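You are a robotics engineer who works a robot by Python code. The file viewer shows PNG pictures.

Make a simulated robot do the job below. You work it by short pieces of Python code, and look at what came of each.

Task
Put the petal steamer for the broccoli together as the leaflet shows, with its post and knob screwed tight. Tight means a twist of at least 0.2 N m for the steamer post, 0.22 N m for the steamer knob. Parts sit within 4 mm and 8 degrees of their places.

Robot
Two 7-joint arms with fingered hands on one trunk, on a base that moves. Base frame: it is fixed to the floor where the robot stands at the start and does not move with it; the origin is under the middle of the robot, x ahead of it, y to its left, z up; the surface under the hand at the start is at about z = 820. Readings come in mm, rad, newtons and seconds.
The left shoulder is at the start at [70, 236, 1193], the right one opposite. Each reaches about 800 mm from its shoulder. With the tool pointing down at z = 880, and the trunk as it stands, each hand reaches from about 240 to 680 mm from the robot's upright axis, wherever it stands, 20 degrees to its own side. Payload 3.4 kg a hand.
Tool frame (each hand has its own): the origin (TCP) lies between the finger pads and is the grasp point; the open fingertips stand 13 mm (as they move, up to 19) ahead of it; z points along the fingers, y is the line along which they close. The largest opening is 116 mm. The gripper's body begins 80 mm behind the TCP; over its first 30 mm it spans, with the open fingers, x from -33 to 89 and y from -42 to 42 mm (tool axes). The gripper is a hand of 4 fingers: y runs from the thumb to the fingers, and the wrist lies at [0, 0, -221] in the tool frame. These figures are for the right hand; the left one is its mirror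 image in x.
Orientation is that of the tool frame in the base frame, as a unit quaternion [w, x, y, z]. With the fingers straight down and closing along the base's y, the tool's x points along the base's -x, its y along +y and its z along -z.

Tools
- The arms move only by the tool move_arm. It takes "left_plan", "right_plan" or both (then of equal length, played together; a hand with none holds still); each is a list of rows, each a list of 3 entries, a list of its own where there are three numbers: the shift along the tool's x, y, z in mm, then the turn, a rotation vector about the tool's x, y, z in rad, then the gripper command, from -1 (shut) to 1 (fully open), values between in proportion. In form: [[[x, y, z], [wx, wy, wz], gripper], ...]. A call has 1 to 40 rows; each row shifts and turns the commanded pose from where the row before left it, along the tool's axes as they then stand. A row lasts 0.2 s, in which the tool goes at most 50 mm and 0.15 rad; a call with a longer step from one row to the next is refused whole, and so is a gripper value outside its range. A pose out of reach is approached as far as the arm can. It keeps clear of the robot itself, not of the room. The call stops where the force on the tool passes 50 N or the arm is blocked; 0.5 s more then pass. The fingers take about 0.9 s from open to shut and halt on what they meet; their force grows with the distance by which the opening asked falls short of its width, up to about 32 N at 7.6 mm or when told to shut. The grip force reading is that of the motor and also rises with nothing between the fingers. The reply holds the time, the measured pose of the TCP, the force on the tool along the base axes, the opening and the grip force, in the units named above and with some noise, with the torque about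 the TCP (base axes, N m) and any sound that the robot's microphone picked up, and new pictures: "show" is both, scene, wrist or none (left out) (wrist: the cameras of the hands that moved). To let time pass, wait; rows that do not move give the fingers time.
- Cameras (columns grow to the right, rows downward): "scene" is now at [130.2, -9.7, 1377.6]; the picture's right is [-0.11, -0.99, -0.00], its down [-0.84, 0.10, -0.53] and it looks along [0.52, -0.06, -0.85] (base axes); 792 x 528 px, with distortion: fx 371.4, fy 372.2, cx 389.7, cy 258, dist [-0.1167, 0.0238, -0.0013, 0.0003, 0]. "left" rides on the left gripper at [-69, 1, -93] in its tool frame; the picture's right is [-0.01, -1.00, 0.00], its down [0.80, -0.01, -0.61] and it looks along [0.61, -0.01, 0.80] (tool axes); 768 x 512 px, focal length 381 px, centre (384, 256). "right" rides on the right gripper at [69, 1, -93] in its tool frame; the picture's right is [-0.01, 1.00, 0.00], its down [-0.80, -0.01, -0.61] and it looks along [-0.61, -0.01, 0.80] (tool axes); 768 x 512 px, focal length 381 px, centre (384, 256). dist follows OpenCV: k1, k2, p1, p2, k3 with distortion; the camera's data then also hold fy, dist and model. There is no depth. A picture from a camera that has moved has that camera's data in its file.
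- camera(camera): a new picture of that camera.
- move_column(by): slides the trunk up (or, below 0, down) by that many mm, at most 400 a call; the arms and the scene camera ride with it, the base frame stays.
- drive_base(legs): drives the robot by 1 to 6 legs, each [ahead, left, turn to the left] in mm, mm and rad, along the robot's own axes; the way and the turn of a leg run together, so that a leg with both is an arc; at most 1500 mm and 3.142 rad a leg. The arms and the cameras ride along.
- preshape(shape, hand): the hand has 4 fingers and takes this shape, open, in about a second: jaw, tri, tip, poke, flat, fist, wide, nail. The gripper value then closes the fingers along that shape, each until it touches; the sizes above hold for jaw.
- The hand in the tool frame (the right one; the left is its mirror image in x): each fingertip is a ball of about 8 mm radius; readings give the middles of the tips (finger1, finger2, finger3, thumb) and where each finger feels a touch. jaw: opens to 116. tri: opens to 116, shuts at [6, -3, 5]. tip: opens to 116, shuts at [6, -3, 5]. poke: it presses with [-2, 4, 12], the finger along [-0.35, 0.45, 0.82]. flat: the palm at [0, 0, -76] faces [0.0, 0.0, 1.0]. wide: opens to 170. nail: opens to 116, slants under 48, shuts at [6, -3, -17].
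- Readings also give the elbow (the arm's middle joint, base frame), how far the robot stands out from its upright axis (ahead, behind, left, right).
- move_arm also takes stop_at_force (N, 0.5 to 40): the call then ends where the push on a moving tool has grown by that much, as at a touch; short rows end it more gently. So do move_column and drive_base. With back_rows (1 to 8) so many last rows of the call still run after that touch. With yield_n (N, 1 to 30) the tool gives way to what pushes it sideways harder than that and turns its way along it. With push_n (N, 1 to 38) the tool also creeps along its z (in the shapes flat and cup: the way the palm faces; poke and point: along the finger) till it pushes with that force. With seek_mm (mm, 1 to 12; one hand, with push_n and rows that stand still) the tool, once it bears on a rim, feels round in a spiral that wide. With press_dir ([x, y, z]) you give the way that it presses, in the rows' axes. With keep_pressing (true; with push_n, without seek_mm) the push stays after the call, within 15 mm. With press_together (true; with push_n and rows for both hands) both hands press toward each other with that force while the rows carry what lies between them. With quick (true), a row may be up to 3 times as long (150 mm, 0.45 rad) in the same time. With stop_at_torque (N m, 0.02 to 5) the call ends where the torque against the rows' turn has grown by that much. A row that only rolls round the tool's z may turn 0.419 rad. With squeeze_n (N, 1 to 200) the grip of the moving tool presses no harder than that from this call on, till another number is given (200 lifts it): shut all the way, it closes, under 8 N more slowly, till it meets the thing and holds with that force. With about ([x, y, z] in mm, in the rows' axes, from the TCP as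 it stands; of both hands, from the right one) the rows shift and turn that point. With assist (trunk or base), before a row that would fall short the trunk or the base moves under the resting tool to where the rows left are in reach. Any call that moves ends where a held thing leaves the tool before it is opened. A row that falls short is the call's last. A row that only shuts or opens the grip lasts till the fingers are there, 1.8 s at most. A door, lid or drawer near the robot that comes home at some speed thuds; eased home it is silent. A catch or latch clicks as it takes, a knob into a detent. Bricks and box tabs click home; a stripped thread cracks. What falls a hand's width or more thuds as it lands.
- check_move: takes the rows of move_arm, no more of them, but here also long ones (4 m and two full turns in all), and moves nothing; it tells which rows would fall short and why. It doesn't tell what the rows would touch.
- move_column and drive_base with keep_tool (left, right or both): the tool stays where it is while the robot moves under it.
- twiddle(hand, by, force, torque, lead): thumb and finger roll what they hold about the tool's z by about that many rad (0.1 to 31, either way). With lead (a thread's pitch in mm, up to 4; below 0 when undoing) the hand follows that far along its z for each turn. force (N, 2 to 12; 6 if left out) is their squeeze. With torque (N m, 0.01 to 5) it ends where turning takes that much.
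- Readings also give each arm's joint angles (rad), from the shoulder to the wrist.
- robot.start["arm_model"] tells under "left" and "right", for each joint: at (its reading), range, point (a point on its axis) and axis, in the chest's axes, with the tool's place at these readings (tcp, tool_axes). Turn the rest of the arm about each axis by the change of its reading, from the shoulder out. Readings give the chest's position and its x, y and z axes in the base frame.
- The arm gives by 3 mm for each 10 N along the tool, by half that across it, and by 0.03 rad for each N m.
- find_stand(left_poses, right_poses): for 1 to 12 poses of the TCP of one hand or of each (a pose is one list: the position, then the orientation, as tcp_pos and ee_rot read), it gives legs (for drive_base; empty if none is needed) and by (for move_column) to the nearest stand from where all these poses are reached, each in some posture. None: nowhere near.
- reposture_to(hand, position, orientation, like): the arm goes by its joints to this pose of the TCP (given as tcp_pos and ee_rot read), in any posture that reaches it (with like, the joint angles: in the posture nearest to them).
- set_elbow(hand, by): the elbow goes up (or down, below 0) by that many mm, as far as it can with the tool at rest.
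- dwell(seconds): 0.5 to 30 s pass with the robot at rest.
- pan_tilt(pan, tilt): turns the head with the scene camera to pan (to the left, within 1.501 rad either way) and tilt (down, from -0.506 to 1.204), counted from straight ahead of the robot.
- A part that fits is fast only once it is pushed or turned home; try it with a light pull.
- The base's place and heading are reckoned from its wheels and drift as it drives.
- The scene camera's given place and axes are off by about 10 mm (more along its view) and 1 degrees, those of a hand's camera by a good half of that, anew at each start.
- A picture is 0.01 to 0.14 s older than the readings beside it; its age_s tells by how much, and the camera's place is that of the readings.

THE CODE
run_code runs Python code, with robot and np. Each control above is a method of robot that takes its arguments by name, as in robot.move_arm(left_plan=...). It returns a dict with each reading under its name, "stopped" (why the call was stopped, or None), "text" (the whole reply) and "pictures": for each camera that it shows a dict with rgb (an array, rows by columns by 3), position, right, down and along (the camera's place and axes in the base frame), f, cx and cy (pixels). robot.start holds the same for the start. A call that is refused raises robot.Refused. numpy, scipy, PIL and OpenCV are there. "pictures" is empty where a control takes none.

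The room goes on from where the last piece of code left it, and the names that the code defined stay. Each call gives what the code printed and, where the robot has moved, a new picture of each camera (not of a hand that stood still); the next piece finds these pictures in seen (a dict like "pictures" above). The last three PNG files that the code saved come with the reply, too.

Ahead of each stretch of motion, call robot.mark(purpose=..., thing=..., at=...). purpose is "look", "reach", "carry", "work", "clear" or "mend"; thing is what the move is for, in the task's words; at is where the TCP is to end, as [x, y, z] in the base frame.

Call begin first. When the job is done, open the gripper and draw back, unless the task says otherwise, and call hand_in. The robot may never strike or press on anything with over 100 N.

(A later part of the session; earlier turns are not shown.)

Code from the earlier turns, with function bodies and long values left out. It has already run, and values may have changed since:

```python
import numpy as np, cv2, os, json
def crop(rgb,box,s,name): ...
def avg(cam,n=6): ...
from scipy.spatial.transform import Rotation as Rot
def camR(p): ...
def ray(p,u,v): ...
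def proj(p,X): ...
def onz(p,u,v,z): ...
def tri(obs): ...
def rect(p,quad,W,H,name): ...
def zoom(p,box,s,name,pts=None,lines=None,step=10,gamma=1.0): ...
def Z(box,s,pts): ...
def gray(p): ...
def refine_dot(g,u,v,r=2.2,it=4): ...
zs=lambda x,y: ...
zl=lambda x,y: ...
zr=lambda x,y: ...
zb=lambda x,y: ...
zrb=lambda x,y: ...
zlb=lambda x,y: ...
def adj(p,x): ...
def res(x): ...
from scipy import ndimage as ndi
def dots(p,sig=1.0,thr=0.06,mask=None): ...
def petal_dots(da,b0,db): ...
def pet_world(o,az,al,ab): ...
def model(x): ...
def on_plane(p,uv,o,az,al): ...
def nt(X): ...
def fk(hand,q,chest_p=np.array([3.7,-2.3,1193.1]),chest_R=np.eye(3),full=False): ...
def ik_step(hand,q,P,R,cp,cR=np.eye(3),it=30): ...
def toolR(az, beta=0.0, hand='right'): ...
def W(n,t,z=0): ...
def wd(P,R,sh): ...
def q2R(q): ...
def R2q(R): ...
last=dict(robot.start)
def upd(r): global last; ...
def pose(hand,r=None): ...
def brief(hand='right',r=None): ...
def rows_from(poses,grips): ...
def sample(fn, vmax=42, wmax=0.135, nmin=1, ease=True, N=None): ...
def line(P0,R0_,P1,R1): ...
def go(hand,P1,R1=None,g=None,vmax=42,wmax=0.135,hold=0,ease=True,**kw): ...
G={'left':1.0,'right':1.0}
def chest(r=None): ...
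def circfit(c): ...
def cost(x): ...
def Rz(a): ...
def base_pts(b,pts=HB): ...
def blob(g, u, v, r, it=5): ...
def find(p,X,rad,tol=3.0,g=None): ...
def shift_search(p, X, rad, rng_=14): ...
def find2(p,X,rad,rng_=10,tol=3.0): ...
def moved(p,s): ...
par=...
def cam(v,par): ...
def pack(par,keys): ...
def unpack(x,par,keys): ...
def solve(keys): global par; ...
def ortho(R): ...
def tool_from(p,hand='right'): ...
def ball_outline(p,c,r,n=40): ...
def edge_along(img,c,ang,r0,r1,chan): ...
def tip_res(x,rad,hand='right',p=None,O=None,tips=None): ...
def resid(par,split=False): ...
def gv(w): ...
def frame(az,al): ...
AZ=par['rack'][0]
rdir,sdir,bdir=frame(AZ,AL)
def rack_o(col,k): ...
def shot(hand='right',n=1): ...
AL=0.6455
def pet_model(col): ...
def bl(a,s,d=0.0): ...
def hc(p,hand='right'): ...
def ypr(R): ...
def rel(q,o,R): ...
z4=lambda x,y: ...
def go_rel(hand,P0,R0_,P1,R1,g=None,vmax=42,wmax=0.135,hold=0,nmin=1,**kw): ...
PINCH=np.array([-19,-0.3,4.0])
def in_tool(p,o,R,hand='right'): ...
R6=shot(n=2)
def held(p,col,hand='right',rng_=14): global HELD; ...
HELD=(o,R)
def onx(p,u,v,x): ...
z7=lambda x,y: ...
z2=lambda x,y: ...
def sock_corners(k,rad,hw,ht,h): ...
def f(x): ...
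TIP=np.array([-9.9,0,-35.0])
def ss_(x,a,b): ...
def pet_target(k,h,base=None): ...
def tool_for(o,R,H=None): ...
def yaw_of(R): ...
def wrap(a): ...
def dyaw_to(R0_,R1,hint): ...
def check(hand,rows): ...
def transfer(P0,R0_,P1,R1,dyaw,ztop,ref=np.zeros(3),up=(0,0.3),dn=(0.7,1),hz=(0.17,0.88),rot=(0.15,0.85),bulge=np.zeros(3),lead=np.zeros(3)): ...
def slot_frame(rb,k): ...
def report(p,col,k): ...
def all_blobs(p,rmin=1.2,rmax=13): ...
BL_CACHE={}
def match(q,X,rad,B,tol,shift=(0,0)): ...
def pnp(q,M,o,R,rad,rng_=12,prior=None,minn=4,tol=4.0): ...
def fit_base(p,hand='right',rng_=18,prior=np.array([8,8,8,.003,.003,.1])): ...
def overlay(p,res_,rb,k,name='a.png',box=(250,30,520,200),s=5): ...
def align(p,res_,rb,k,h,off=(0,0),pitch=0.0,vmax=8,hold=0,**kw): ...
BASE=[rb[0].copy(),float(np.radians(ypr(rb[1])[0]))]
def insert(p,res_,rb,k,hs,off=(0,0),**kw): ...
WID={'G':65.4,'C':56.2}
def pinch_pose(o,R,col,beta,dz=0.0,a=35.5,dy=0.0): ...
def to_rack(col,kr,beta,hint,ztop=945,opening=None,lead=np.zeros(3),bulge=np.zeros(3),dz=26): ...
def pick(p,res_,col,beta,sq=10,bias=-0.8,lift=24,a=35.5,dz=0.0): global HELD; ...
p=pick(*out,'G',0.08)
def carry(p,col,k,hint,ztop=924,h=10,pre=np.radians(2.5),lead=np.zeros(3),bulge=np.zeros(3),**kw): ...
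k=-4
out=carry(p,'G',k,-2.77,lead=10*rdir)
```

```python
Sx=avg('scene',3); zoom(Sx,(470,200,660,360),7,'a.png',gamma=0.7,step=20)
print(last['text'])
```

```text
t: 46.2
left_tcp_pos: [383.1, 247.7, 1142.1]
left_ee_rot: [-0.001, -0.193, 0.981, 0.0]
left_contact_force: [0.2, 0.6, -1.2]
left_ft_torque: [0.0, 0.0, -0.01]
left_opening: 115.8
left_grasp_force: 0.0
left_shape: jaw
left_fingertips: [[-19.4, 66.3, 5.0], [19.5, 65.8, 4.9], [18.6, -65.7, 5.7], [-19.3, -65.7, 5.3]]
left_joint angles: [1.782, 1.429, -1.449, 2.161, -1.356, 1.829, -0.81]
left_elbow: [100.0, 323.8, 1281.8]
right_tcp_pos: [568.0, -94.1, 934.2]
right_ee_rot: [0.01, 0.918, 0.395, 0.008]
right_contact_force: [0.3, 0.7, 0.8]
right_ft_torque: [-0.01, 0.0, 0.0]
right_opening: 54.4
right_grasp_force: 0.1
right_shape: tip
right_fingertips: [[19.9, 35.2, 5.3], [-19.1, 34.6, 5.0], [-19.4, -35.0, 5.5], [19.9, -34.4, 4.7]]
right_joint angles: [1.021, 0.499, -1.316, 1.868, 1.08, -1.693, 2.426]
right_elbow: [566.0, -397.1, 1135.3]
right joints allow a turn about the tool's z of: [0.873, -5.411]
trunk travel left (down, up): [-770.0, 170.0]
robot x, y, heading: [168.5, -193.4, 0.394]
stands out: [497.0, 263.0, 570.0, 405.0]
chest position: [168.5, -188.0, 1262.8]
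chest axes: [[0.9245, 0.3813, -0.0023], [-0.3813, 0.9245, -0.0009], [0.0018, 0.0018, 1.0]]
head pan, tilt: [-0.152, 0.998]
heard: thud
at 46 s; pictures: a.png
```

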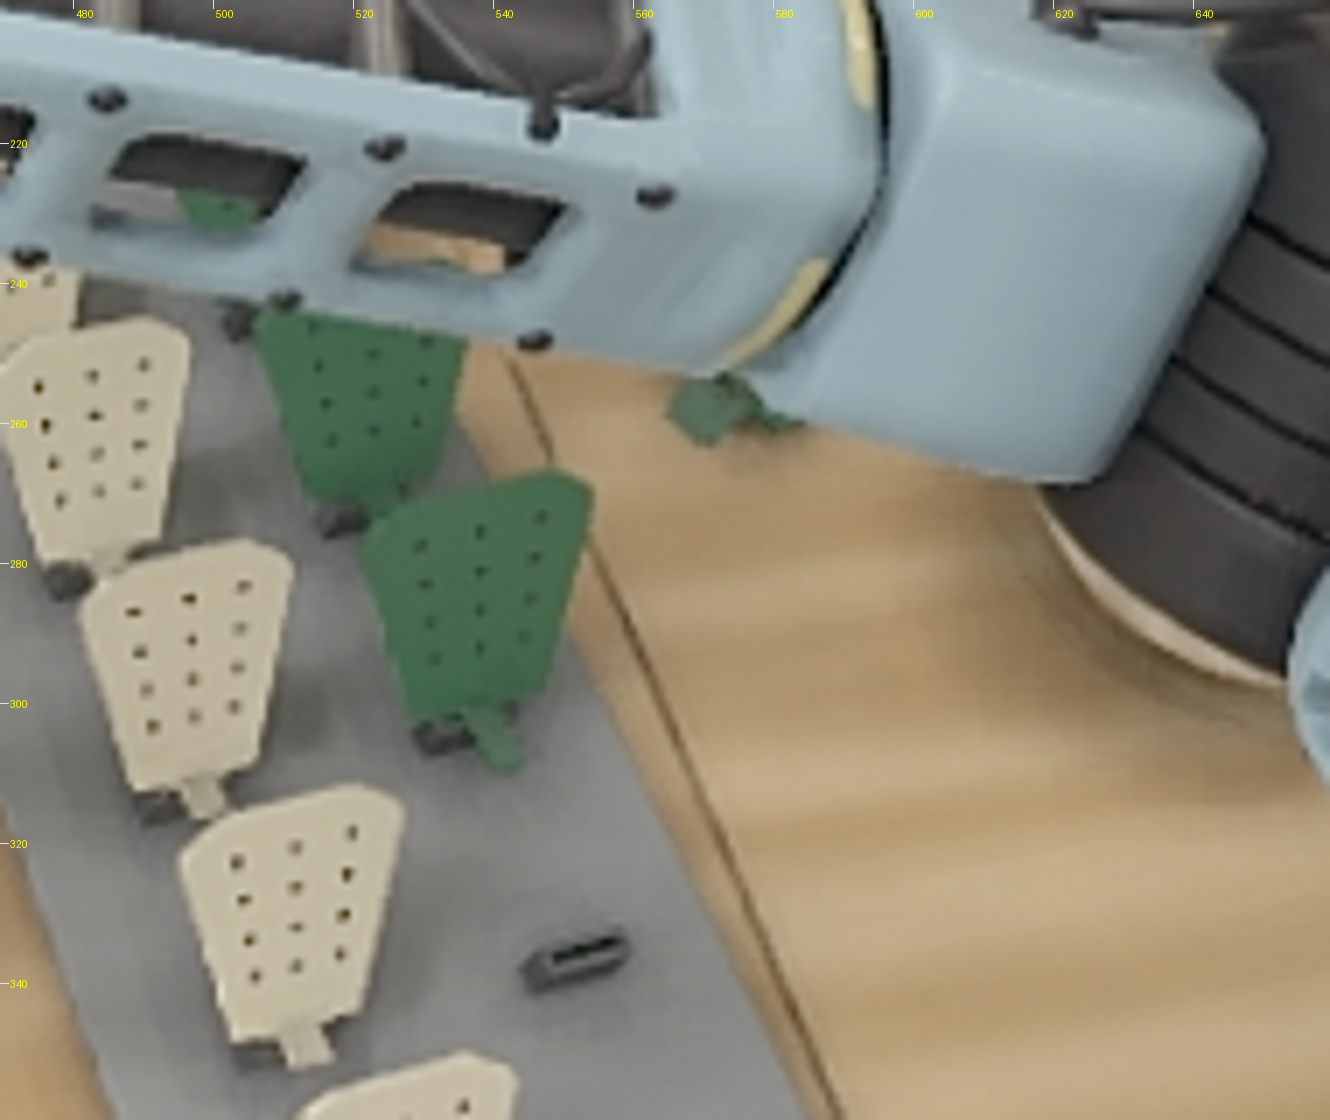

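```python
def tool_cam(p,hand='right'):
    P,R=tool_from(p,hand); return rel(hc(p,hand),P,R)
qt6=tool_cam(R6); print(qt6['position'])
for nm,uv in (('tip',(230,193)),('dip',(180,231)),('pip',(30,335)),('tipR',(532,192)),('dipR',(582,230)),('pipR',(745,300))): print(nm,onx(qt6,*uv,19))
for nm,uv in (('tip',(255,300)),('dip',(220,346)),('pip',(145,425))): print('far',nm,onx(qt6,*uv,-19))
def toolF(az,beta):
    R=toolR(az,beta); return R@np.diag([-1.,-1,1])
NP=np.array([19,0,4.0])
qf=np.array([1.0,1.3,-1.35,2.1,-1.95,1.2,-0.8])
for dzc in (0,50):
  cp,cR=chest(); cp=cp+[0,0,dzc]
  for beta in (0.45,0.6):
    print('dz',dzc,'beta',beta)
    for col,kr in (('C',0),('C',1),('G',2),('G',5)):
      for up in (0,70):
        R=toolF(AZ,beta); P=rack_o(col,kr)+Rz(AZ)@bl(35.5,0,1.25)-R@NP+[0,0,up]; q,e=ik_step('right',qf,P,R,cp,cR); print('  rack',col,kr,up,q,round(e,3))
    for ks in ((1,2,3,4,5,6),(1,0,-1,-2,-3,-4,-5)):
        q=qf
        for kk in ks:
            o,Rp=pet_target(kk,0); R=toolF(BASE[1]+kk*np.pi/6,beta); P=o+Rp@bl(35.5,0,1.25)-R@NP
            q,e=ik_step('right',q,P,R,cp,cR,it=80)
            if kk in (1,3,5,6,-2,-4,-5): print('  sock',kk,q,round(e,3),fk('right',q,cp,cR,full=True)[2][3].round())
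```

```text
[ 65.54   1.69 -81.58]
tip [ 19.   -38.17   6.83]
dip [ 19.   -43.74 -10.72]
pip [ 19.   -55.32 -40.44]
tipR [19.   39.35  5.32]
dipR [ 19.    44.73 -12.29]
pipR [ 19.    63.47 -34.45]
far tip [-19.   -39.9    6.65]
far dip [-19.   -44.88 -11.71]
far pip [-19.   -54.62 -34.69]
dz 0 beta 0.45
  rack C 0 0 [ 0.67  1.58 -1.8   2.51 -2.86  1.08 -0.02] 0.453
  rack C 0 70 [ 0.72  2.57 -1.64  2.51 -2.74  0.61 -0.41] 1.306
  rack C 1 0 [ 0.7   1.43 -1.57  2.5  -2.86  1.06 -0.19] 0.0
  rack C 1 70 [ 0.82  1.61 -1.45  2.51 -2.59  1.13 -0.29] 0.346
  rack G 2 0 [ 0.79  1.51 -1.47  2.24 -2.51  0.81 -0.51] 0.0
  rack G 2 70 [ 0.91  1.64 -1.38  2.39 -2.27  0.92 -0.64] 0.0
  rack G 5 0 [ 1.02  0.91 -1.35  1.44 -2.12  0.91 -0.99] 0.0
  rack G 5 70 [ 1.1   0.98 -1.29  1.57 -2.06  1.07 -1.  ] 0.0
  sock 1 [ 1.12  0.31 -1.44  1.44 -2.42  1.35 -0.29] 0.0 [ 567. -339. 1149.]
  sock 3 [ 1.28  0.35 -1.64  1.45 -1.92  0.93 -1.36] 0.0 [ 581. -346. 1184.]
  sock 5 [ 1.25  0.32 -1.59  1.35 -1.45  1.15 -2.64] 0.0 [ 578. -338. 1178.]
  sock 6 [ 1.1   0.27 -1.38  1.32 -1.57  1.49 -3.  ] 0.113 [ 563. -330. 1146.]
  sock 1 [ 1.12  0.31 -1.44  1.44 -2.42  1.35 -0.29] 0.0 [ 567. -339. 1149.]
  sock -2 [ 0.98  0.2  -1.21  1.31 -2.41  2.01  1.03] 0.0 [ 545. -317. 1119.]
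  sock -4 [ 0.97  0.19 -1.18  1.28 -1.97  2.01  2.15] 0.0 [ 544. -316. 1118.]
  sock -5 [ 0.82  0.1  -0.91  1.25 -2.08  1.99  2.58] 0.0 [ 519. -304. 1090.]
dz 0 beta 0.6
  rack C 0 0 [ 0.09  1.59 -1.4   2.51 -2.86  1.22  0.18] 0.934
  rack C 0 70 [ 1.44  2.57 -2.57  2.51 -2.86  0.78 -0.97] 0.89
  rack C 1 0 [-0.81 -0.04  0.08  2.51 -2.86  1.11 -1.73] 0.193
  rack C 1 70 [ 1.2   1.68 -2.01  2.51 -2.86  1.06 -0.17] 0.445
  rack G 2 0 [ 0.67  1.54 -1.46  2.27 -2.86  0.72 -0.26] 0.006
  rack G 2 70 [ 0.84  1.7  -1.43  2.44 -2.59  0.78 -0.43] 0.0
  rack G 5 0 [ 0.94  0.98 -1.35  1.54 -2.32  0.76 -0.83] 0.0
  rack G 5 70 [ 1.04  1.06 -1.3   1.68 -2.22  0.91 -0.87] 0.0
  sock 1 [ 1.08  0.34 -1.48  1.53 -2.63  1.33 -0.18] 0.0 [ 563. -349. 1138.]
  sock 3 [ 1.31  0.43 -1.76  1.54 -1.99  0.69 -1.26] 0.0 [ 585. -367. 1191.]
  sock 5 [ 1.2   0.36 -1.55  1.3  -1.31  1.1  -2.8 ] 0.0 [ 575. -349. 1166.]
  sock 6 [ 0.9   0.2  -1.12  1.18 -1.67  1.67 -3.  ] 0.25 [ 537. -324. 1104.]
  sock 1 [ 1.08  0.34 -1.48  1.53 -2.63  1.33 -0.18] 0.0 [ 563. -349. 1138.]
  sock -2 [ 1.09  0.12 -1.41  1.17 -2.32  2.01  1.08] 0.0 [ 549. -290. 1140.]
  sock -4 [ 1.08  0.1  -1.34  1.04 -1.79  2.    2.09] 0.0 [ 548. -287. 1141.]
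  sock -5 [ 0.93  0.07 -1.02  1.02 -1.88  1.97  2.52] 0.0 [ 530. -289. 1111.]
dz 50 beta 0.45
  rack C 0 0 [-0.95 -0.39  0.18  2.47 -2.86  1.08 -2.12] 0.151
  rack C 0 70 [ 1.49  1.76 -2.57  2.51 -2.86  1.06 -0.2 ] 0.506
  rack C 1 0 [-0.14  1.23 -0.8   2.35 -2.86  1.04 -0.37] 0.124
  rack C 1 70 [ 0.72  1.47 -1.54  2.51 -2.79  1.09 -0.22] 0.085
  rack G 2 0 [ 0.74  1.4  -1.54  2.11 -2.65  0.74 -0.43] 0.0
  rack G 2 70 [ 0.82  1.55 -1.45  2.29 -2.45  0.84 -0.55] 0.0
  rack G 5 0 [ 0.95  0.84 -1.38  1.31 -2.16  0.8  -1.  ] 0.0
  rack G 5 70 [ 1.04  0.94 -1.33  1.48 -2.11  0.96 -0.99] 0.0
  sock 1 [ 1.04  0.27 -1.48  1.33 -2.49  1.25 -0.29] 0.0 [ 555. -332. 1179.]
  sock 3 [ 1.23  0.3  -1.73  1.33 -1.93  0.81 -1.38] 0.0 [ 574. -335. 1218.]
  sock 5 [ 1.19  0.27 -1.65  1.23 -1.44  1.06 -2.72] 0.0 [ 569. -327. 1210.]
  sock 6 [ 1.08  0.23 -1.47  1.2  -1.56  1.38 -3.  ] 0.198 [ 557. -321. 1186.]
  sock 1 [ 1.04  0.27 -1.48  1.33 -2.49  1.25 -0.29] 0.0 [ 555. -332. 1179.]
  sock -2 [ 0.8   0.11 -1.06  1.19 -2.68  1.95  0.91] 0.0 [ 514. -306. 1133.]
  sock -4 [ 0.79  0.09 -1.    1.16 -2.27  2.01  2.  ] 0.0 [ 511. -303. 1131.]
  sock -5 [ 0.67 -0.03 -0.72  1.12 -2.41  1.99  2.4 ] 0.0 [ 483. -285. 1113.]
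dz 50 beta 0.6
  rack C 0 0 [ 1.24  1.26 -2.57  2.51 -2.86  1.25  0.38] 0.754
  rack C 0 70 [-1.15  2.57 -0.15  2.51 -2.86  1.59  1.36] 1.059
  rack C 1 0 [-0.75 -0.4   0.2   2.34 -2.86  0.99 -2.16] 0.12
  rack C 1 70 [-0.35  1.43 -0.6   2.51 -2.86  1.07 -0.17] 0.326
  rack G 2 0 [-0.46  1.15 -0.29  2.12 -2.86  0.74 -0.66] 0.0
  rack G 2 70 [ 0.75  1.59 -1.5   2.32 -2.8   0.73 -0.3 ] 0.0
  rack G 5 0 [ 0.87  0.89 -1.36  1.39 -2.38  0.66 -0.82] 0.0
  rack G 5 70 [ 0.97  1.   -1.34  1.58 -2.3   0.8  -0.84] 0.0
  sock 1 [ 1.01  0.3  -1.53  1.41 -2.69  1.22 -0.16] 0.0 [ 552. -341. 1170.]
  sock 3 [ 1.29  0.36 -1.88  1.42 -1.99  0.55 -1.24] 0.0 [ 581. -350. 1231.]
  sock 5 [ 1.13  0.3  -1.6   1.17 -1.3   1.04 -2.9 ] 0.0 [ 565. -336. 1197.]
  sock 6 [ 1.01  0.2  -1.3   1.02 -1.46  1.47 -3.  ] 0.434 [ 549. -316. 1175.]
  sock 1 [ 1.01  0.3  -1.53  1.41 -2.69  1.22 -0.16] 0.0 [ 552. -341. 1170.]
  sock -2 [ 0.83  0.   -1.09  1.02 -2.79  1.99  0.89] 0.0 [ 505. -277. 1138.]
  sock -4 [ 0.91 -0.   -1.11  0.87 -2.14  2.01  1.94] 0.0 [ 516. -270. 1155.]
  sock -5 [ 0.8  -0.06 -0.79  0.85 -2.23  1.97  2.34] 0.0 [ 499. -267. 1138.]
at 46 s; pictures: none, as the robot has not moved
```

```python
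cp,cR=chest(); qc=np.array(last['right_joint angles']); Pc,Rc=pose('right')
HANDPTS=np.array([[x,y,z] for x in (-33,33) for y in (-70,70) for z in (13,-50)]+[[89,-30,-80],[89,30,-80],[89,0,-115],[-45,0,-150]],float)
def sweep(qa,qb,n=21,show=False):
    mx=-1e9;mz=1e9;dev=0; Pa=fk('right',qa,cp,cR)[0]; Pb=fk('right',qb,cp,cR)[0]
    for s in np.linspace(0,1,n):
        P,R,pts,_=fk('right',qa+(qb-qa)*s,cp,cR,full=True); H=P+HANDPTS@R.T; nn=np.array([nt(h) for h in H])
        d=np.linalg.norm(np.cross(P-Pa,Pb-Pa))/max(np.linalg.norm(Pb-Pa),1)
        mx=max(mx,nn[:,0].max()); mz=min(mz,nn[:,2].min()); dev=max(dev,d)
        if show and round(s*20)%2==0: print(nt(P).round(),R[:,2],'wrist',nt(pts[5]).round(),round(d))
    return round(mx),round(mz),round(dev)
for nm,Pa in (('lift',Pc+[0,0,90]),('lift+back',Pc+W(-80,-60,110)),('lift+back2',Pc+W(-110,-120,130))):
    qa,e=ik_step('right',qc,Pa,Rc,cp,cR)
    for up in (26,70,120):
        Rb_=toolF(AZ,0.35); Pb=rack_o('G',2)+Rz(AZ)@bl(35.5,0,1.25)-Rb_@NP+[0,0,up]; qb,e2=ik_step('right',qf,Pb,Rb_,cp,cR)
        print(nm,up,round(e,3),round(e2,3),sweep(qa,qb))
qa,e=ik_step('right',qc,Pc+W(-80,-60,110),Rc,cp,cR); Pb=rack_o('G',2)+Rz(AZ)@bl(35.5,0,1.25)-Rb_@NP+[0,0,70]; qb,e2=ik_step('right',qf,Pb,Rb_,cp,cR); print(qa,qb); sweep(qa,qb,show=True)
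```

```text
lift 26 0.0 0.0 (724, 876, 232)
lift 70 0.0 0.0 (723, 919, 244)
lift 120 0.0 0.0 (723, 968, 267)
lift+back 26 0.0 0.0 (663, 879, 250)
lift+back 70 0.0 0.0 (658, 921, 259)
lift+back 120 0.0 0.0 (655, 969, 278)
lift+back2 26 0.023 0.0 (646, 882, 268)
lift+back2 70 0.023 0.0 (639, 924, 275)
lift+back2 120 0.023 0.0 (633, 972, 290)
[ 1.08  0.77 -1.1   2.35  1.37 -1.91  2.62] [ 0.96  1.59 -1.35  2.34 -2.11  1.03 -0.73]
[ 404. -368. 1043.] [ 0.03 -0.01 -1.  ] wrist [ 400. -363. 1264.] 0
[ 488. -349. 1047.] [ 0.29  0.27 -0.92] wrist [ 406. -380. 1251.] 86
[ 563. -346. 1084.] [ 0.54  0.48 -0.69] wrist [ 412. -398. 1238.] 166
[ 607. -345. 1141.] [ 0.67  0.64 -0.38] wrist [ 415. -416. 1225.] 227
[ 613. -335. 1193.] [ 0.64  0.76 -0.09] wrist [ 417. -436. 1213.] 258
[ 588. -317. 1216.] [0.47 0.88 0.06] wrist [ 417. -457. 1202.] 251
[ 549. -301. 1196.] [0.24 0.97 0.02] wrist [ 416. -478. 1192.] 207
[ 511. -307. 1136.] [ 0.07  0.98 -0.21] wrist [ 412. -500. 1183.] 143
[ 486. -352. 1056.] [ 0.03  0.84 -0.53] wrist [ 407. -521. 1175.] 84
[ 473. -440.  986.] [ 0.12  0.56 -0.82] wrist [ 400. -543. 1168.] 46
[ 467. -561.  954.] [ 0.31  0.15 -0.94] wrist [ 391. -565. 1162.] 0
at 46 s; pictures: none, as the robot has not moved
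```

```python
shot(); Pc,Rc=pose('right'); Pa=Pc+W(-80,-60,110)
robot.mark(purpose="mend",thing="green petal, a firmer thumb pinch after the drop",at=Pa.round(1).tolist())
fn=transfer(Pc,Rc,Pa,Rc,0.0,Pa[2],up=(0,0.8),hz=(0.1,1.0))
ps=sample(fn); G['right']=gv(70.5); r=upd(robot.move_arm(right_plan=rows_from(ps,[G['right']]*len(ps)))); brief()
Sx=avg('scene',3); zoom(Sx,(490,190,660,330),7,'a.png',gamma=0.7,step=20)
qa=np.array(last['right_joint angles']); cp,cR=chest()
Rb_=toolF(AZ,0.35); Pb=rack_o('G',2)+Rz(AZ)@bl(35.5,0,1.25)-Rb_@NP+[0,0,60]; qb,e2=ik_step('right',qf,Pb,Rb_,cp,cR); print(sweep(qa,qb))
try:
    robot.mark(purpose="mend",thing="green petal, a firmer thumb pinch after the drop",at=Pb.round(1).tolist())
    r=upd(robot.reposture_to(hand='right',position=Pb.tolist(),orientation=R2q(Rb_),like=qb.tolist())); brief()
except robot.Refused as e: print('refused',e)
```

```text
t 48.0 stop None P [518.4, -178.2, 1043.9] F [0.3, 0.4, 0.0] T [-0.01, 0.0, 0.01] open 70.6 gf 0.1
   q [1.223, 0.796, -1.237, 2.344, 1.428, -1.812, 2.635] chest [168.9, -189.7, 1265.6] []
(657, 912, 249)
t 51.9 stop None P [647.1, -336.1, 944.2] F [0.0, 0.5, 1.2] T [0.02, 0.02, -0.03] open 70.8 gf 0.0
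   q [0.99, 1.581, -1.41, 2.335, -2.142, 1.019, -0.719] chest [167.5, -190.1, 1261.5] []
at 52 s; pictures: scene, right, a.png
```

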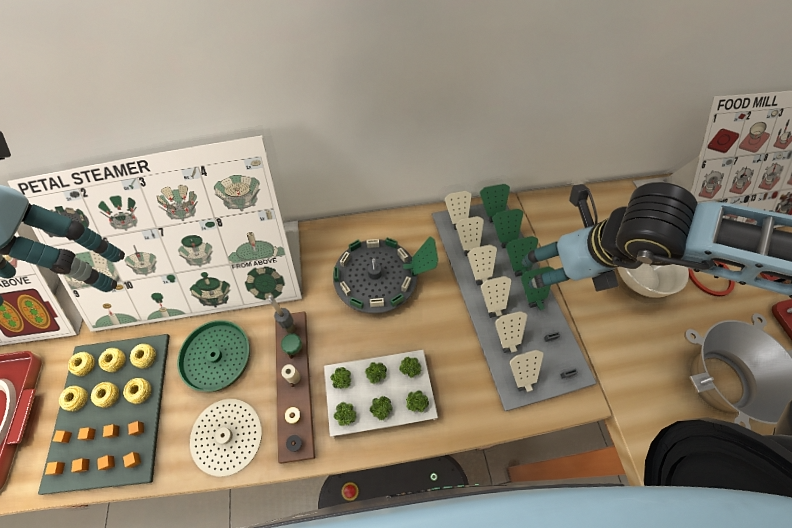

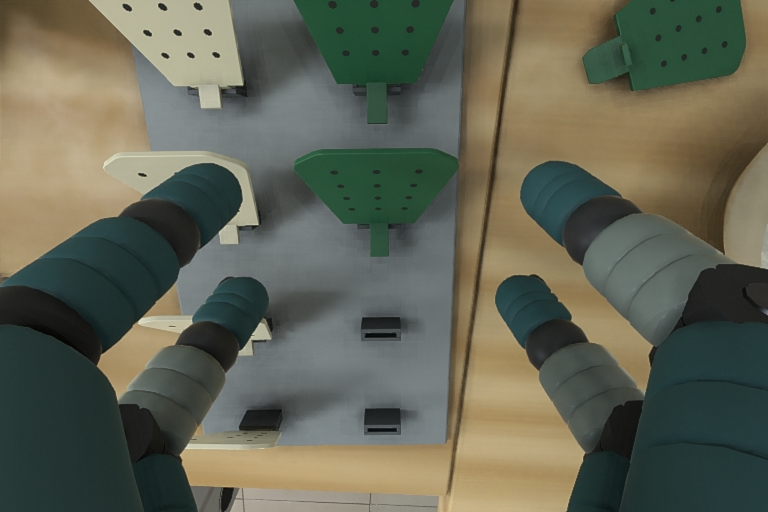

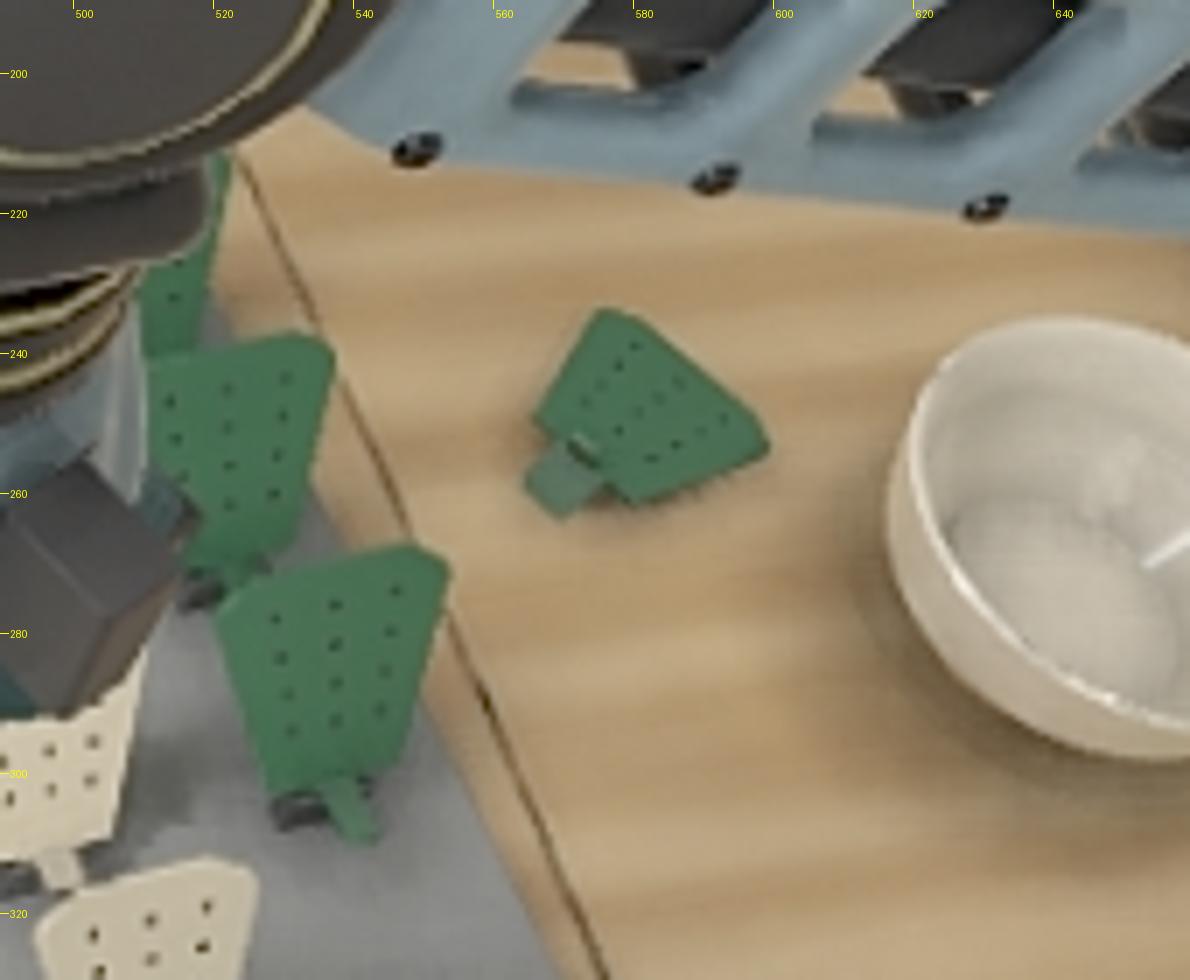

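```python
p=shot(n=3); R9=p; q=hc(p); B=all_blobs(q); print(len(B))
for col,kr in (('G',2),('G',3),('C',3)):
    rr=pnp(q,pet_model(col),rack_o(col,kr),Rz(AZ),1.4,rng_=16,prior=np.array([5,5,5,.03,.03,.03]))
    print(col,kr,None if rr is None else (rr[0]-rack_o(col,kr),ypr(rr[1]),rr[2:]))
zoom(p,(280,130,480,270),6.5,'a.png',pts=B[:,:2],gamma=0.6,step=20)
zoom(p,(570,0,768,110),6.5,'b.png',pts=B[:,:2],gamma=0.6,step=20)
```

```text
38
G 2 (array([1.35, 1.03, 0.46]), array([26.03, -0.12,  0.21]), (11, np.float64(0.03426229088024658)))
G 3 (array([1.37, 1.05, 0.28]), array([26.05, -0.1 ,  0.22]), (7, np.float64(0.024777752847255564)))
C 3 (array([ 1.38,  1.16, -0.06]), array([26.05, -0.09,  0.23]), (9, np.float64(0.03683142264610986)))
at 52 s; pictures: a.png, b.png
```

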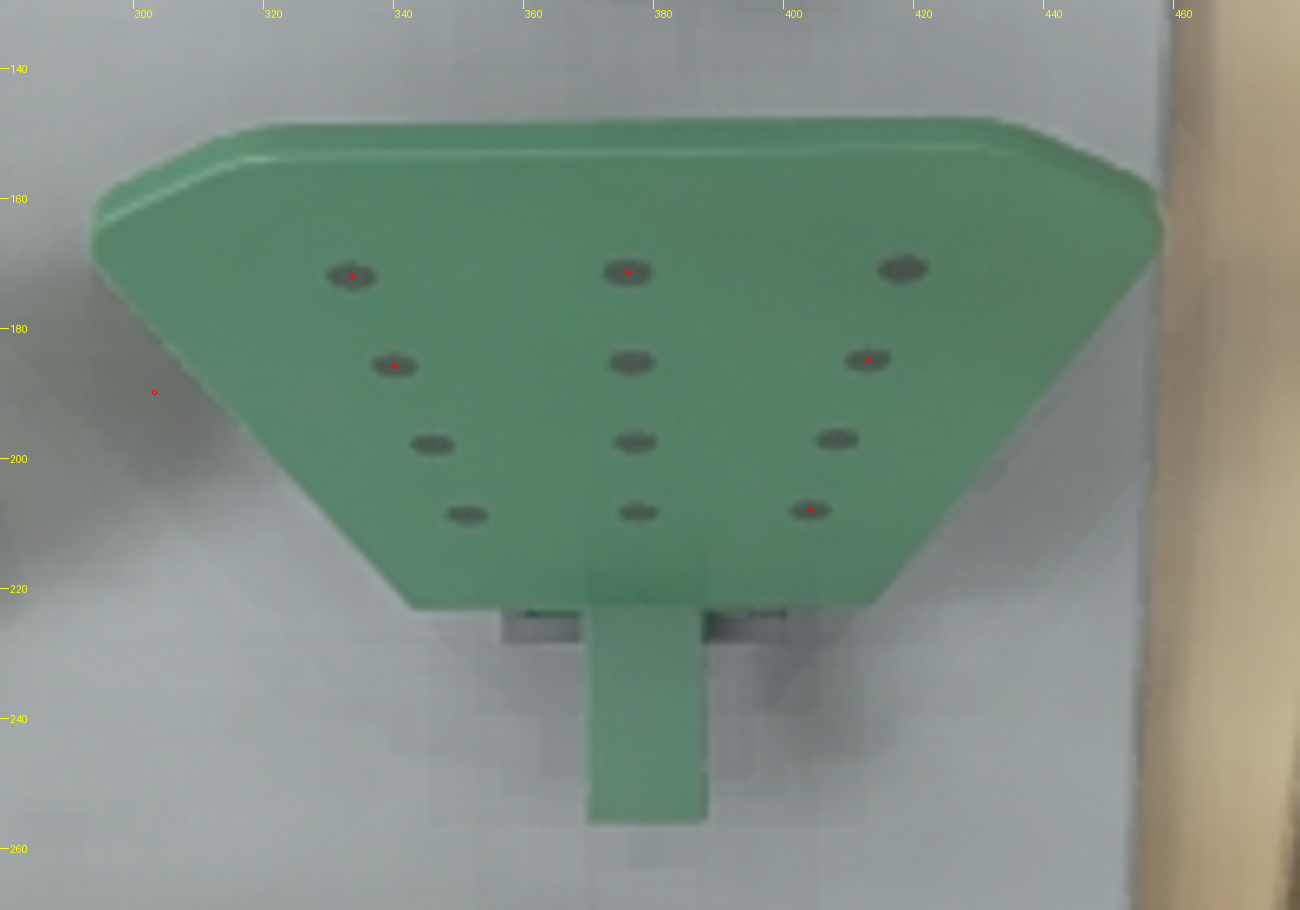

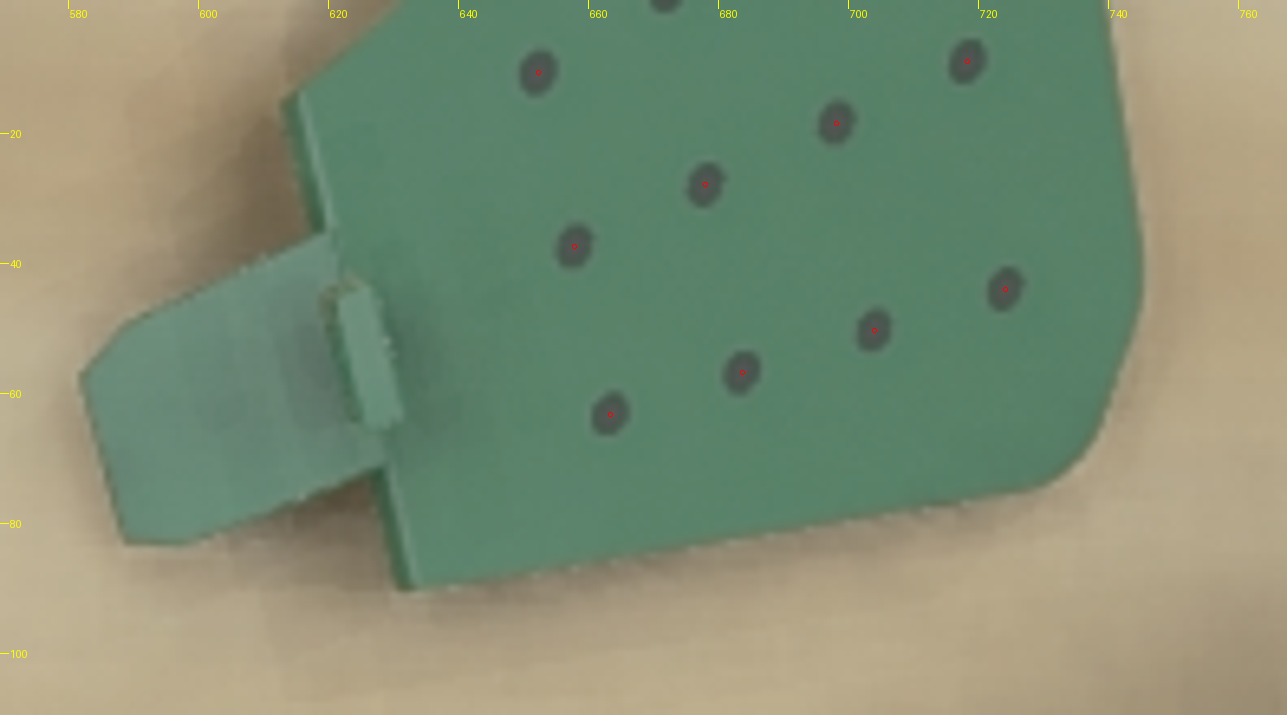

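```python
def match(q,X,rad,B,tol,shift=(0,0)):
    uv=proj(q,X)+shift; dep=(X-q['position'])@np.array(q['along']); rp=rad*q['f']/np.maximum(dep,1)
    d=np.linalg.norm(uv[:,None]-B[None,:,:2],axis=2); ratio=B[None,:,2]/rp[:,None]
    d[(ratio<0.42)|(ratio>1.5)]=1e9; d[dep<20]=1e9
    i=np.nonzero(d.min(1)<tol)[0]; return i,B[d.argmin(1)[i],:2]
NP=np.array([19,0,4.3]); PINCH=NP
def pinch_pose(o,R,col,beta,dz=0.0,a=35.0,dy=0.0,d=1.0):
    az=np.radians(ypr(R)[0]); Rt=toolF(az,beta)
    return o+R@bl(a,dy,d)+[0,0,dz]-Rt@NP,Rt
def pin(): return HELD[0]+HELD[1]@bl(35,0,1.2)
def rack_fit(p,col,kr,rng_=16):
    rr=pnp(hc(p),pet_model(col),rack_o(col,kr),Rz(AZ),1.4,rng_=rng_,prior=np.array([5,5,5,.03,.03,.03])); print('petal',rr[0]-rack_o(col,kr),ypr(rr[1]),rr[2:]); return rr
beta=0.35
rr=rack_fit(p,'G',2); P0,R0_=tool_from(p); P1,R1=pinch_pose(rr[0],Rz(AZ),'G',beta,dz=20,dy=-0.8)
robot.mark(purpose="reach",thing="green petal",at=(P1-[0,0,20]).round(1).tolist())
r=go_rel('right',P0,R0_,P1,R1,vmax=20); brief(); print(r['right_fingertips'])
p=shot(); rr=rack_fit(p,'G',2)
def grip(p,rr,col,beta,sq=10,bias=-0.8,**kw):
    global HELD
    o=rr[0]; R=Rz(np.radians(ypr(rr[1])[0]))
    P0,R0_=tool_from(p); Pa,Ra=pinch_pose(o,R,col,beta,dy=bias,**kw); Pb,_=pinch_pose(o,R,col,beta,**kw)
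    ps=[(P0,R0_),(Pa+[0,0,13],Ra),(Pa+[0,0,4],Ra),(Pa,Ra),(Pa,Ra),(Pb,Ra),(Pb,Ra),(Pb,Ra)]
    g0=G['right']; g1=gv(WID[col]-sq); G['right']=g1
    r=upd(robot.move_arm(right_plan=rows_from(ps,[g0]*4+[g1]*3))); brief(); print(r['right_fingertips'])
    p=shot(); rr=pnp(hc(p),pet_model(col),o,R,1.4,rng_=16); HELD=in_tool(p,*rr[:2]); print('gripped: pinch',pin(),ypr(rr[1]),rr[2:]); return p
p=grip(p,rr,'G',beta)
```

```text
petal [1.35 1.03 0.46] [26.03 -0.12  0.21] (11, np.float64(0.03426229088024658))
t 53.5 stop None P [650.5, -332.7, 906.3] F [-0.4, -0.6, -0.1] T [0.01, -0.03, -0.02] open 70.8 gf 0.1
   q [0.92, 1.503, -1.457, 2.26, -2.258, 0.958, -0.663] chest [167.7, -190.0, 1261.5] []
[[19.1, 43.5, 4.5], [-18.5, 43.4, 5.6], [-19.2, -43.0, 5.4], [19.3, -42.0, 4.5]]
petal [2.48 2.46 0.16] [26.   -0.25  0.09] (10, np.float64(0.039054678249090334))
t 55.9 stop None P [649.5, -331.8, 885.5] F [-2.4, -0.7, 6.0] T [-0.12, 0.12, 0.11] open 38.2 gf 0.0
   q [0.885, 1.466, -1.478, 2.213, -2.309, 0.922, -0.642] chest [166.6, -189.2, 1261.7] ['right_touch: [[13.7, 25.8, -4.9], [-13.7, 21.9, 11.6], [-14.0, -19.3, 11.1], -]']
[[18.9, 21.8, 3.7], [-18.9, 20.6, 2.4], [-18.6, -19.3, 1.6], [18.9, -28.3, 4.4]]
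Traceback (most recent call last):
  File "code48", line 27, in <module>
    p=grip(p,rr,'G',beta)
  File "code48", line 26, in grip
    p=shot(); rr=pnp(hc(p),pet_model(col),o,R,1.4,rng_=16); HELD=in_tool(p,*rr[:2]); print('gripped: pinch',pin(),ypr(rr[1]),rr[2:]); return p
                                                                            ~~^^^^
TypeError: 'NoneType' object is not subscriptable
at 56 s; pictures: scene, right
```

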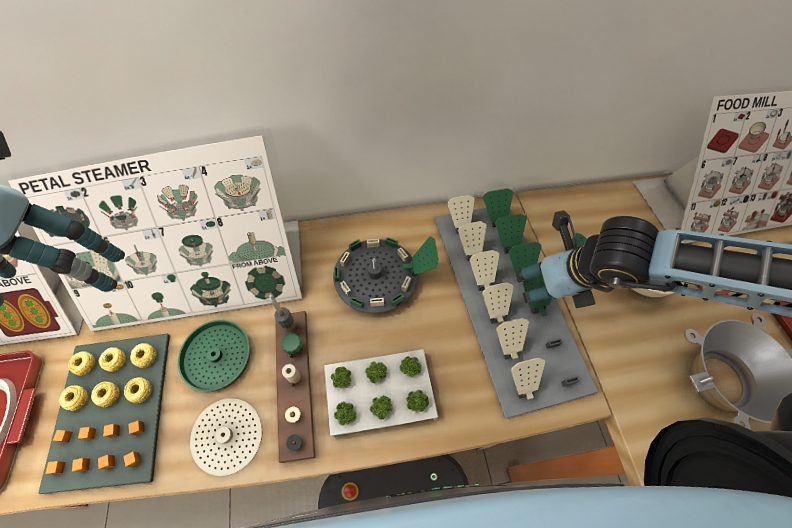

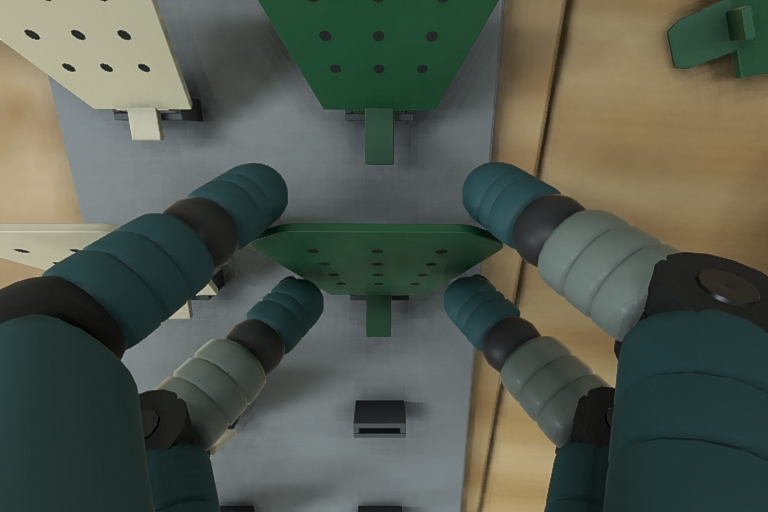

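```python
r=upd(robot.dwell(seconds=0.5)); brief(); print(r['right_fingertips'],r['right_mean force'])
p=shot(n=3); q=hc(p)
for col,kr in (('G',2),('G',3),('C',3)):
  for sh in (0,-6,-12):
    rr=pnp(q,pet_model(col),rack_o(col,kr)+sh*rdir,Rz(AZ),1.4,rng_=14,prior=np.array([15,15,5,.03,.03,.03]))
    if rr is not None:
        o,R=in_tool(p,*rr[:2]); print(col,kr,sh,Rz(AZ).T@(rr[0]-rack_o(col,kr)),ypr(rr[1]),rr[2:],'a35 in tool',o+R@bl(35,0,1.2))
zoom(p,(200,140,560,360),3.8,'a.png',pts=all_blobs(q)[:,:2],gamma=0.6,step=20)
```

```text
t 56.8 stop None P [651.3, -332.5, 882.6] F [-0.9, 1.4, 0.0] T [0.02, 0.01, 0.01] open 56.2 gf 0.1
   q [0.881, 1.464, -1.48, 2.21, -2.316, 0.916, -0.639] chest [168.4, -190.0, 1260.3] []
[[19.4, 36.2, 4.1], [-18.9, 37.0, 4.8], [-18.3, -37.8, 5.4], [19.2, -35.7, 4.7]] [0.37, -0.08, -0.53]
G 3 -12 [-9.95  1.46  1.38] [25.26 -0.21  0.24] (6, np.float64(0.019331689828715706)) a35 in tool [70.73  0.34 21.65]
C 3 -6 [-8.8   1.59  1.16] [25.26 -0.24  0.33] (4, np.float64(0.00358567746252264)) a35 in tool [ 71.78 -79.67  22.15]
at 57 s; pictures: scene, right, a.png
```

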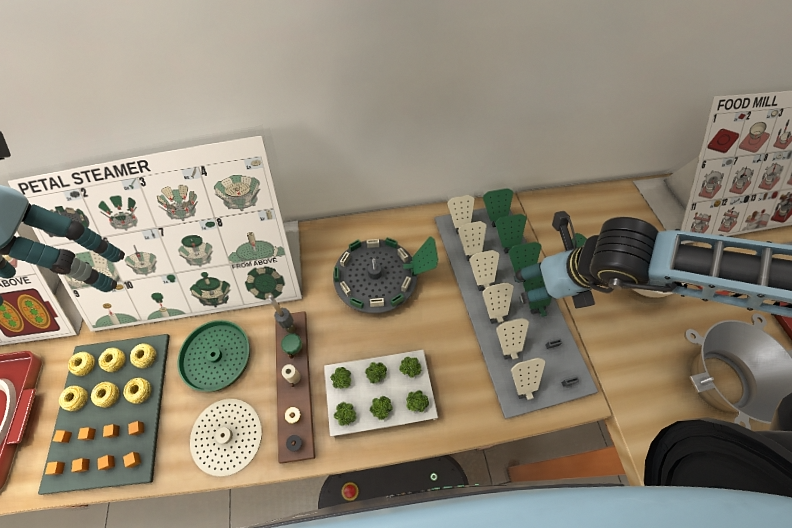

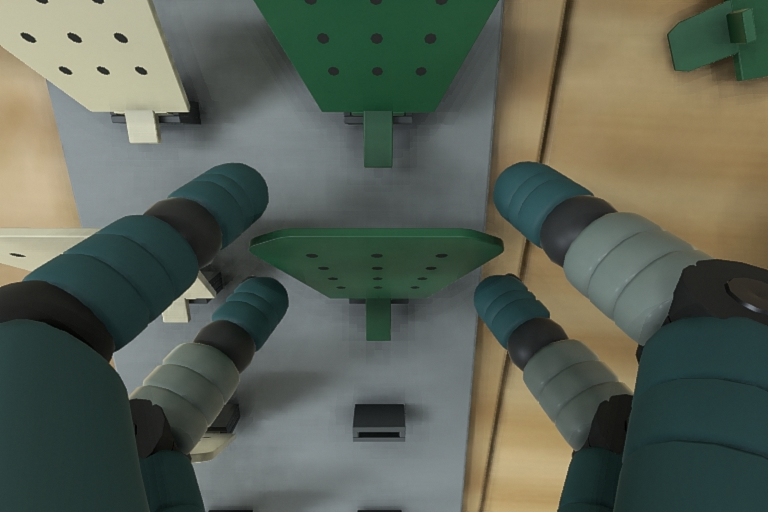

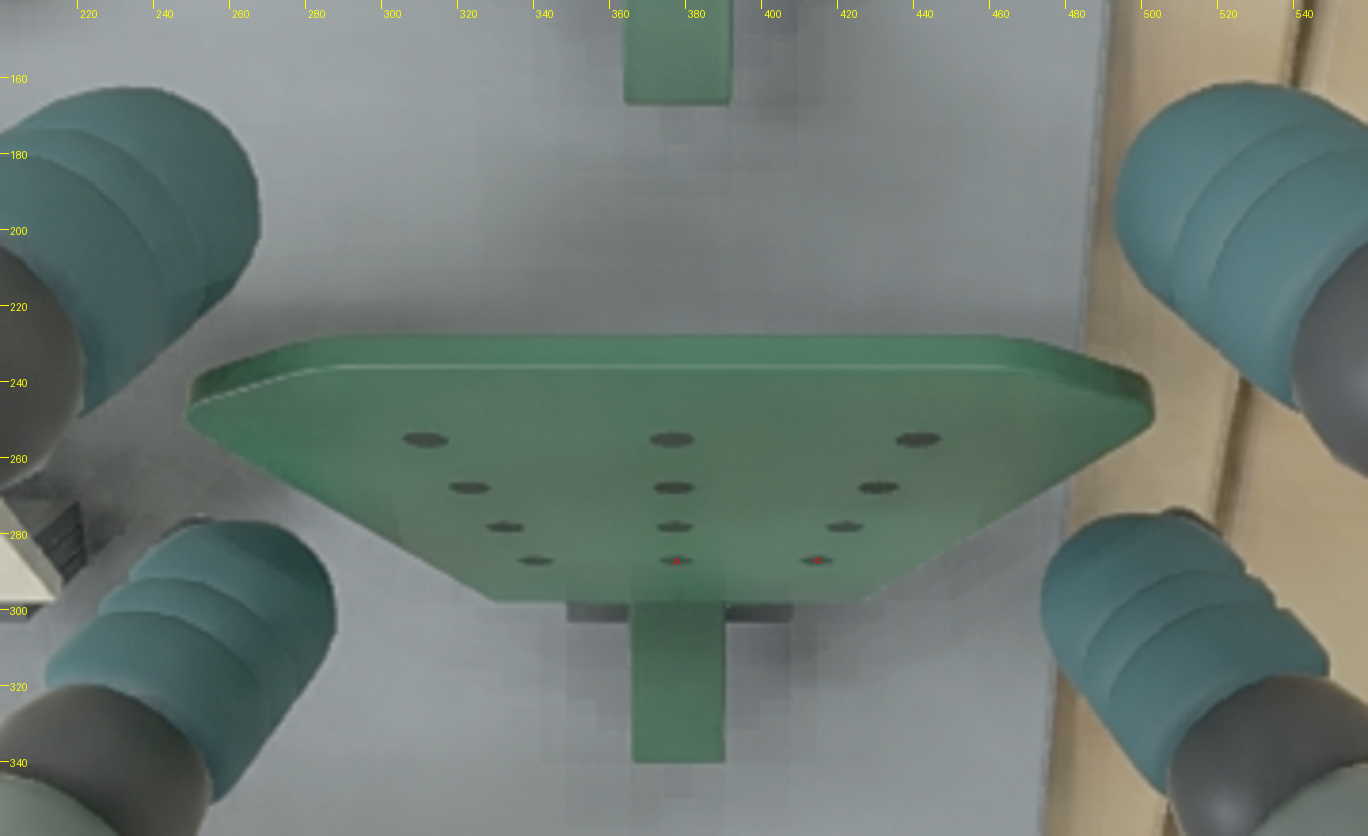

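```python
def all_blobs(p):
    key=id(p['rgb'])
    if key in BL_CACHE and BL_CACHE[key][0] is p['rgb']: return BL_CACHE[key][1]
    g=gray(p); gs=cv2.GaussianBlur(g,(0,0),0.55); out=[]
    for ks in (13,21,31):
        bg=cv2.morphologyEx(gs,cv2.MORPH_CLOSE,cv2.getStructuringElement(cv2.MORPH_ELLIPSE,(ks,ks)))
        d=(bg-gs)/(bg+5); dm=ndi.maximum_filter(d,size=7)
        lab,n=ndi.label((d>0.08)&(d>0.5*dm))
        for j,sl in enumerate(ndi.find_objects(lab)):
            h,w=sl[0].stop-sl[0].start,sl[1].stop-sl[1].start
            if max(h,w)>ks or min(h,w)<2 or sl[0].start<1 or sl[1].start<1 or sl[0].stop>=g.shape[0] or sl[1].stop>=g.shape[1]: continue
            m=lab[sl]==j+1; a=m.sum()
            if a<4: continue
            ys,xs=np.nonzero(m); cov=np.cov(np.r_[[xs],[ys]],bias=True)+np.eye(2)/12; ev=np.linalg.eigvalsh(cov)
            if a/(4*np.pi*np.sqrt(ev[0]*ev[1]))<0.9 or ev[1]/ev[0]>25: continue
            s2=(slice(max(sl[0].start-3,0),sl[0].stop+3),slice(max(sl[1].start-3,0),sl[1].stop+3)); m2=lab[s2]==j+1
            md=ndi.binary_dilation(m2,iterations=2); ring=ndi.binary_dilation(md)&~md
            if ring.sum()<6: continue
            yy,xx=np.mgrid[:m2.shape[0],:m2.shape[1]]; w_=g[s2]
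            A=np.c_[np.ones(ring.sum()),xx[ring],yy[ring]]; co=np.linalg.lstsq(A,w_[ring],rcond=None)[0]; b=co[0]+co[1]*xx+co[2]*yy
            lo=np.percentile(w_[m2],25); con=np.mean(b[m2])-lo
            if con<5 or np.std(w_[ring]-b[ring])>0.18*con: continue
            Wt=np.clip(((b-w_)/np.maximum(b-lo,1)-0.12)/(0.8 if ev[0]>1.5 else 1.3),0,1)*md
            u=(Wt*xx).sum()/Wt.sum()+s2[1].start; v=(Wt*yy).sum()/Wt.sum()+s2[0].start
            if any(abs(o[0]-u)+abs(o[1]-v)<2 for o in out): continue
            out.append((u,v,np.sqrt(a/np.pi)))
    out=np.array(out).reshape(-1,3)
    if len(BL_CACHE)>6: BL_CACHE.clear()
    BL_CACHE[key]=(p['rgb'],out); return out
BL_CACHE={}
def set_rack(rr,col,kr,keep_z=True):
    global AZ,rdir,sdir,bdir
    x=par['rack'].copy(); az=np.radians(ypr(rr[1])[0]); o=rack_o(col,kr); D=Rz(az-x[0])
    t=rr[0].copy(); t[2]=o[2]
    for sl in (slice(1,4),slice(8,11)): x[sl]=t+D@(x[sl]-o)
    x[0]=az; par['rack']=x; AZ=az; rdir,sdir,bdir=frame(AZ,AL)
p=shot(n=4); q=hc(p)
rr=pnp(q,pet_model('G'),rack_o('G',3)-10*rdir,Rz(AZ),1.4,rng_=14,prior=np.array([15,15,5,.03,.03,.03])); set_rack(rr,'G',3)
rr=rack_fit(p,'G',2); o,R=in_tool(p,*rr[:2]); print(o+R@bl(35,0,1.2))
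```

```text
petal [-0.11  0.02  1.34] [25.21 -0.22  0.51] (12, np.float64(0.04285051907760339))
[ 6.85 -0.51 -1.58]
at 57 s; pictures: none, as the robot has not moved
```

```python
robot.mark(purpose="mend",thing="green petal",at=(pose('right')[0]-13*rdir).round(1).tolist())
P0,R0_=tool_from(p); P1,R1=pinch_pose(rr[0],Rz(AZ),'G',0.35,a=33.5,d=1.0,dy=-0.3)
G['right']=gv(70.5)
ps=[(P0,R0_),(P0,R0_),(P0,R0_)]+sample(line(P0,R0_,P1,R1),vmax=6)[1:]
r=upd(robot.move_arm(right_plan=rows_from(ps,[G['right']]*len(ps)))); brief(); print(r['right_fingertips'])
p=shot(n=2); rr=rack_fit(p,'G',2); HELD=in_tool(p,*rr[:2])
def ballpos(H=None,tips=None):
    H=H or HELD; tips=np.array(tips or last['right_fingertips']); out=[]
    for t in tips[[0,3]]:
        x=H[1].T@(t-H[0]); out.append([x[0]*np.sin(AL)+x[2]*np.cos(AL),x[1],x[0]*np.cos(AL)-x[2]*np.sin(AL)])
    return np.array(out).round(1).tolist()
print('balls (a,s,d)',ballpos())
```

```text
t 58.6 stop None P [638.3, -339.0, 884.9] F [-0.2, -0.4, 0.0] T [-0.01, 0.02, -0.01] open 69.9 gf 0.1
   q [0.862, 1.499, -1.487, 2.26, -2.36, 0.925, -0.586] chest [168.4, -189.9, 1260.3] []
[[18.7, 43.6, 3.6], [-19.2, 43.6, 5.1], [-18.5, -42.3, 5.1], [19.2, -42.4, 4.8]]
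petal [-0.93 -0.74  0.42] [25.11 -0.16  0.35] (12, np.float64(0.03622446298831316))
balls (a,s,d) [[34.3, -44.1, -0.0], [33.3, 41.8, 1.9]]
at 59 s; pictures: scene, right
```

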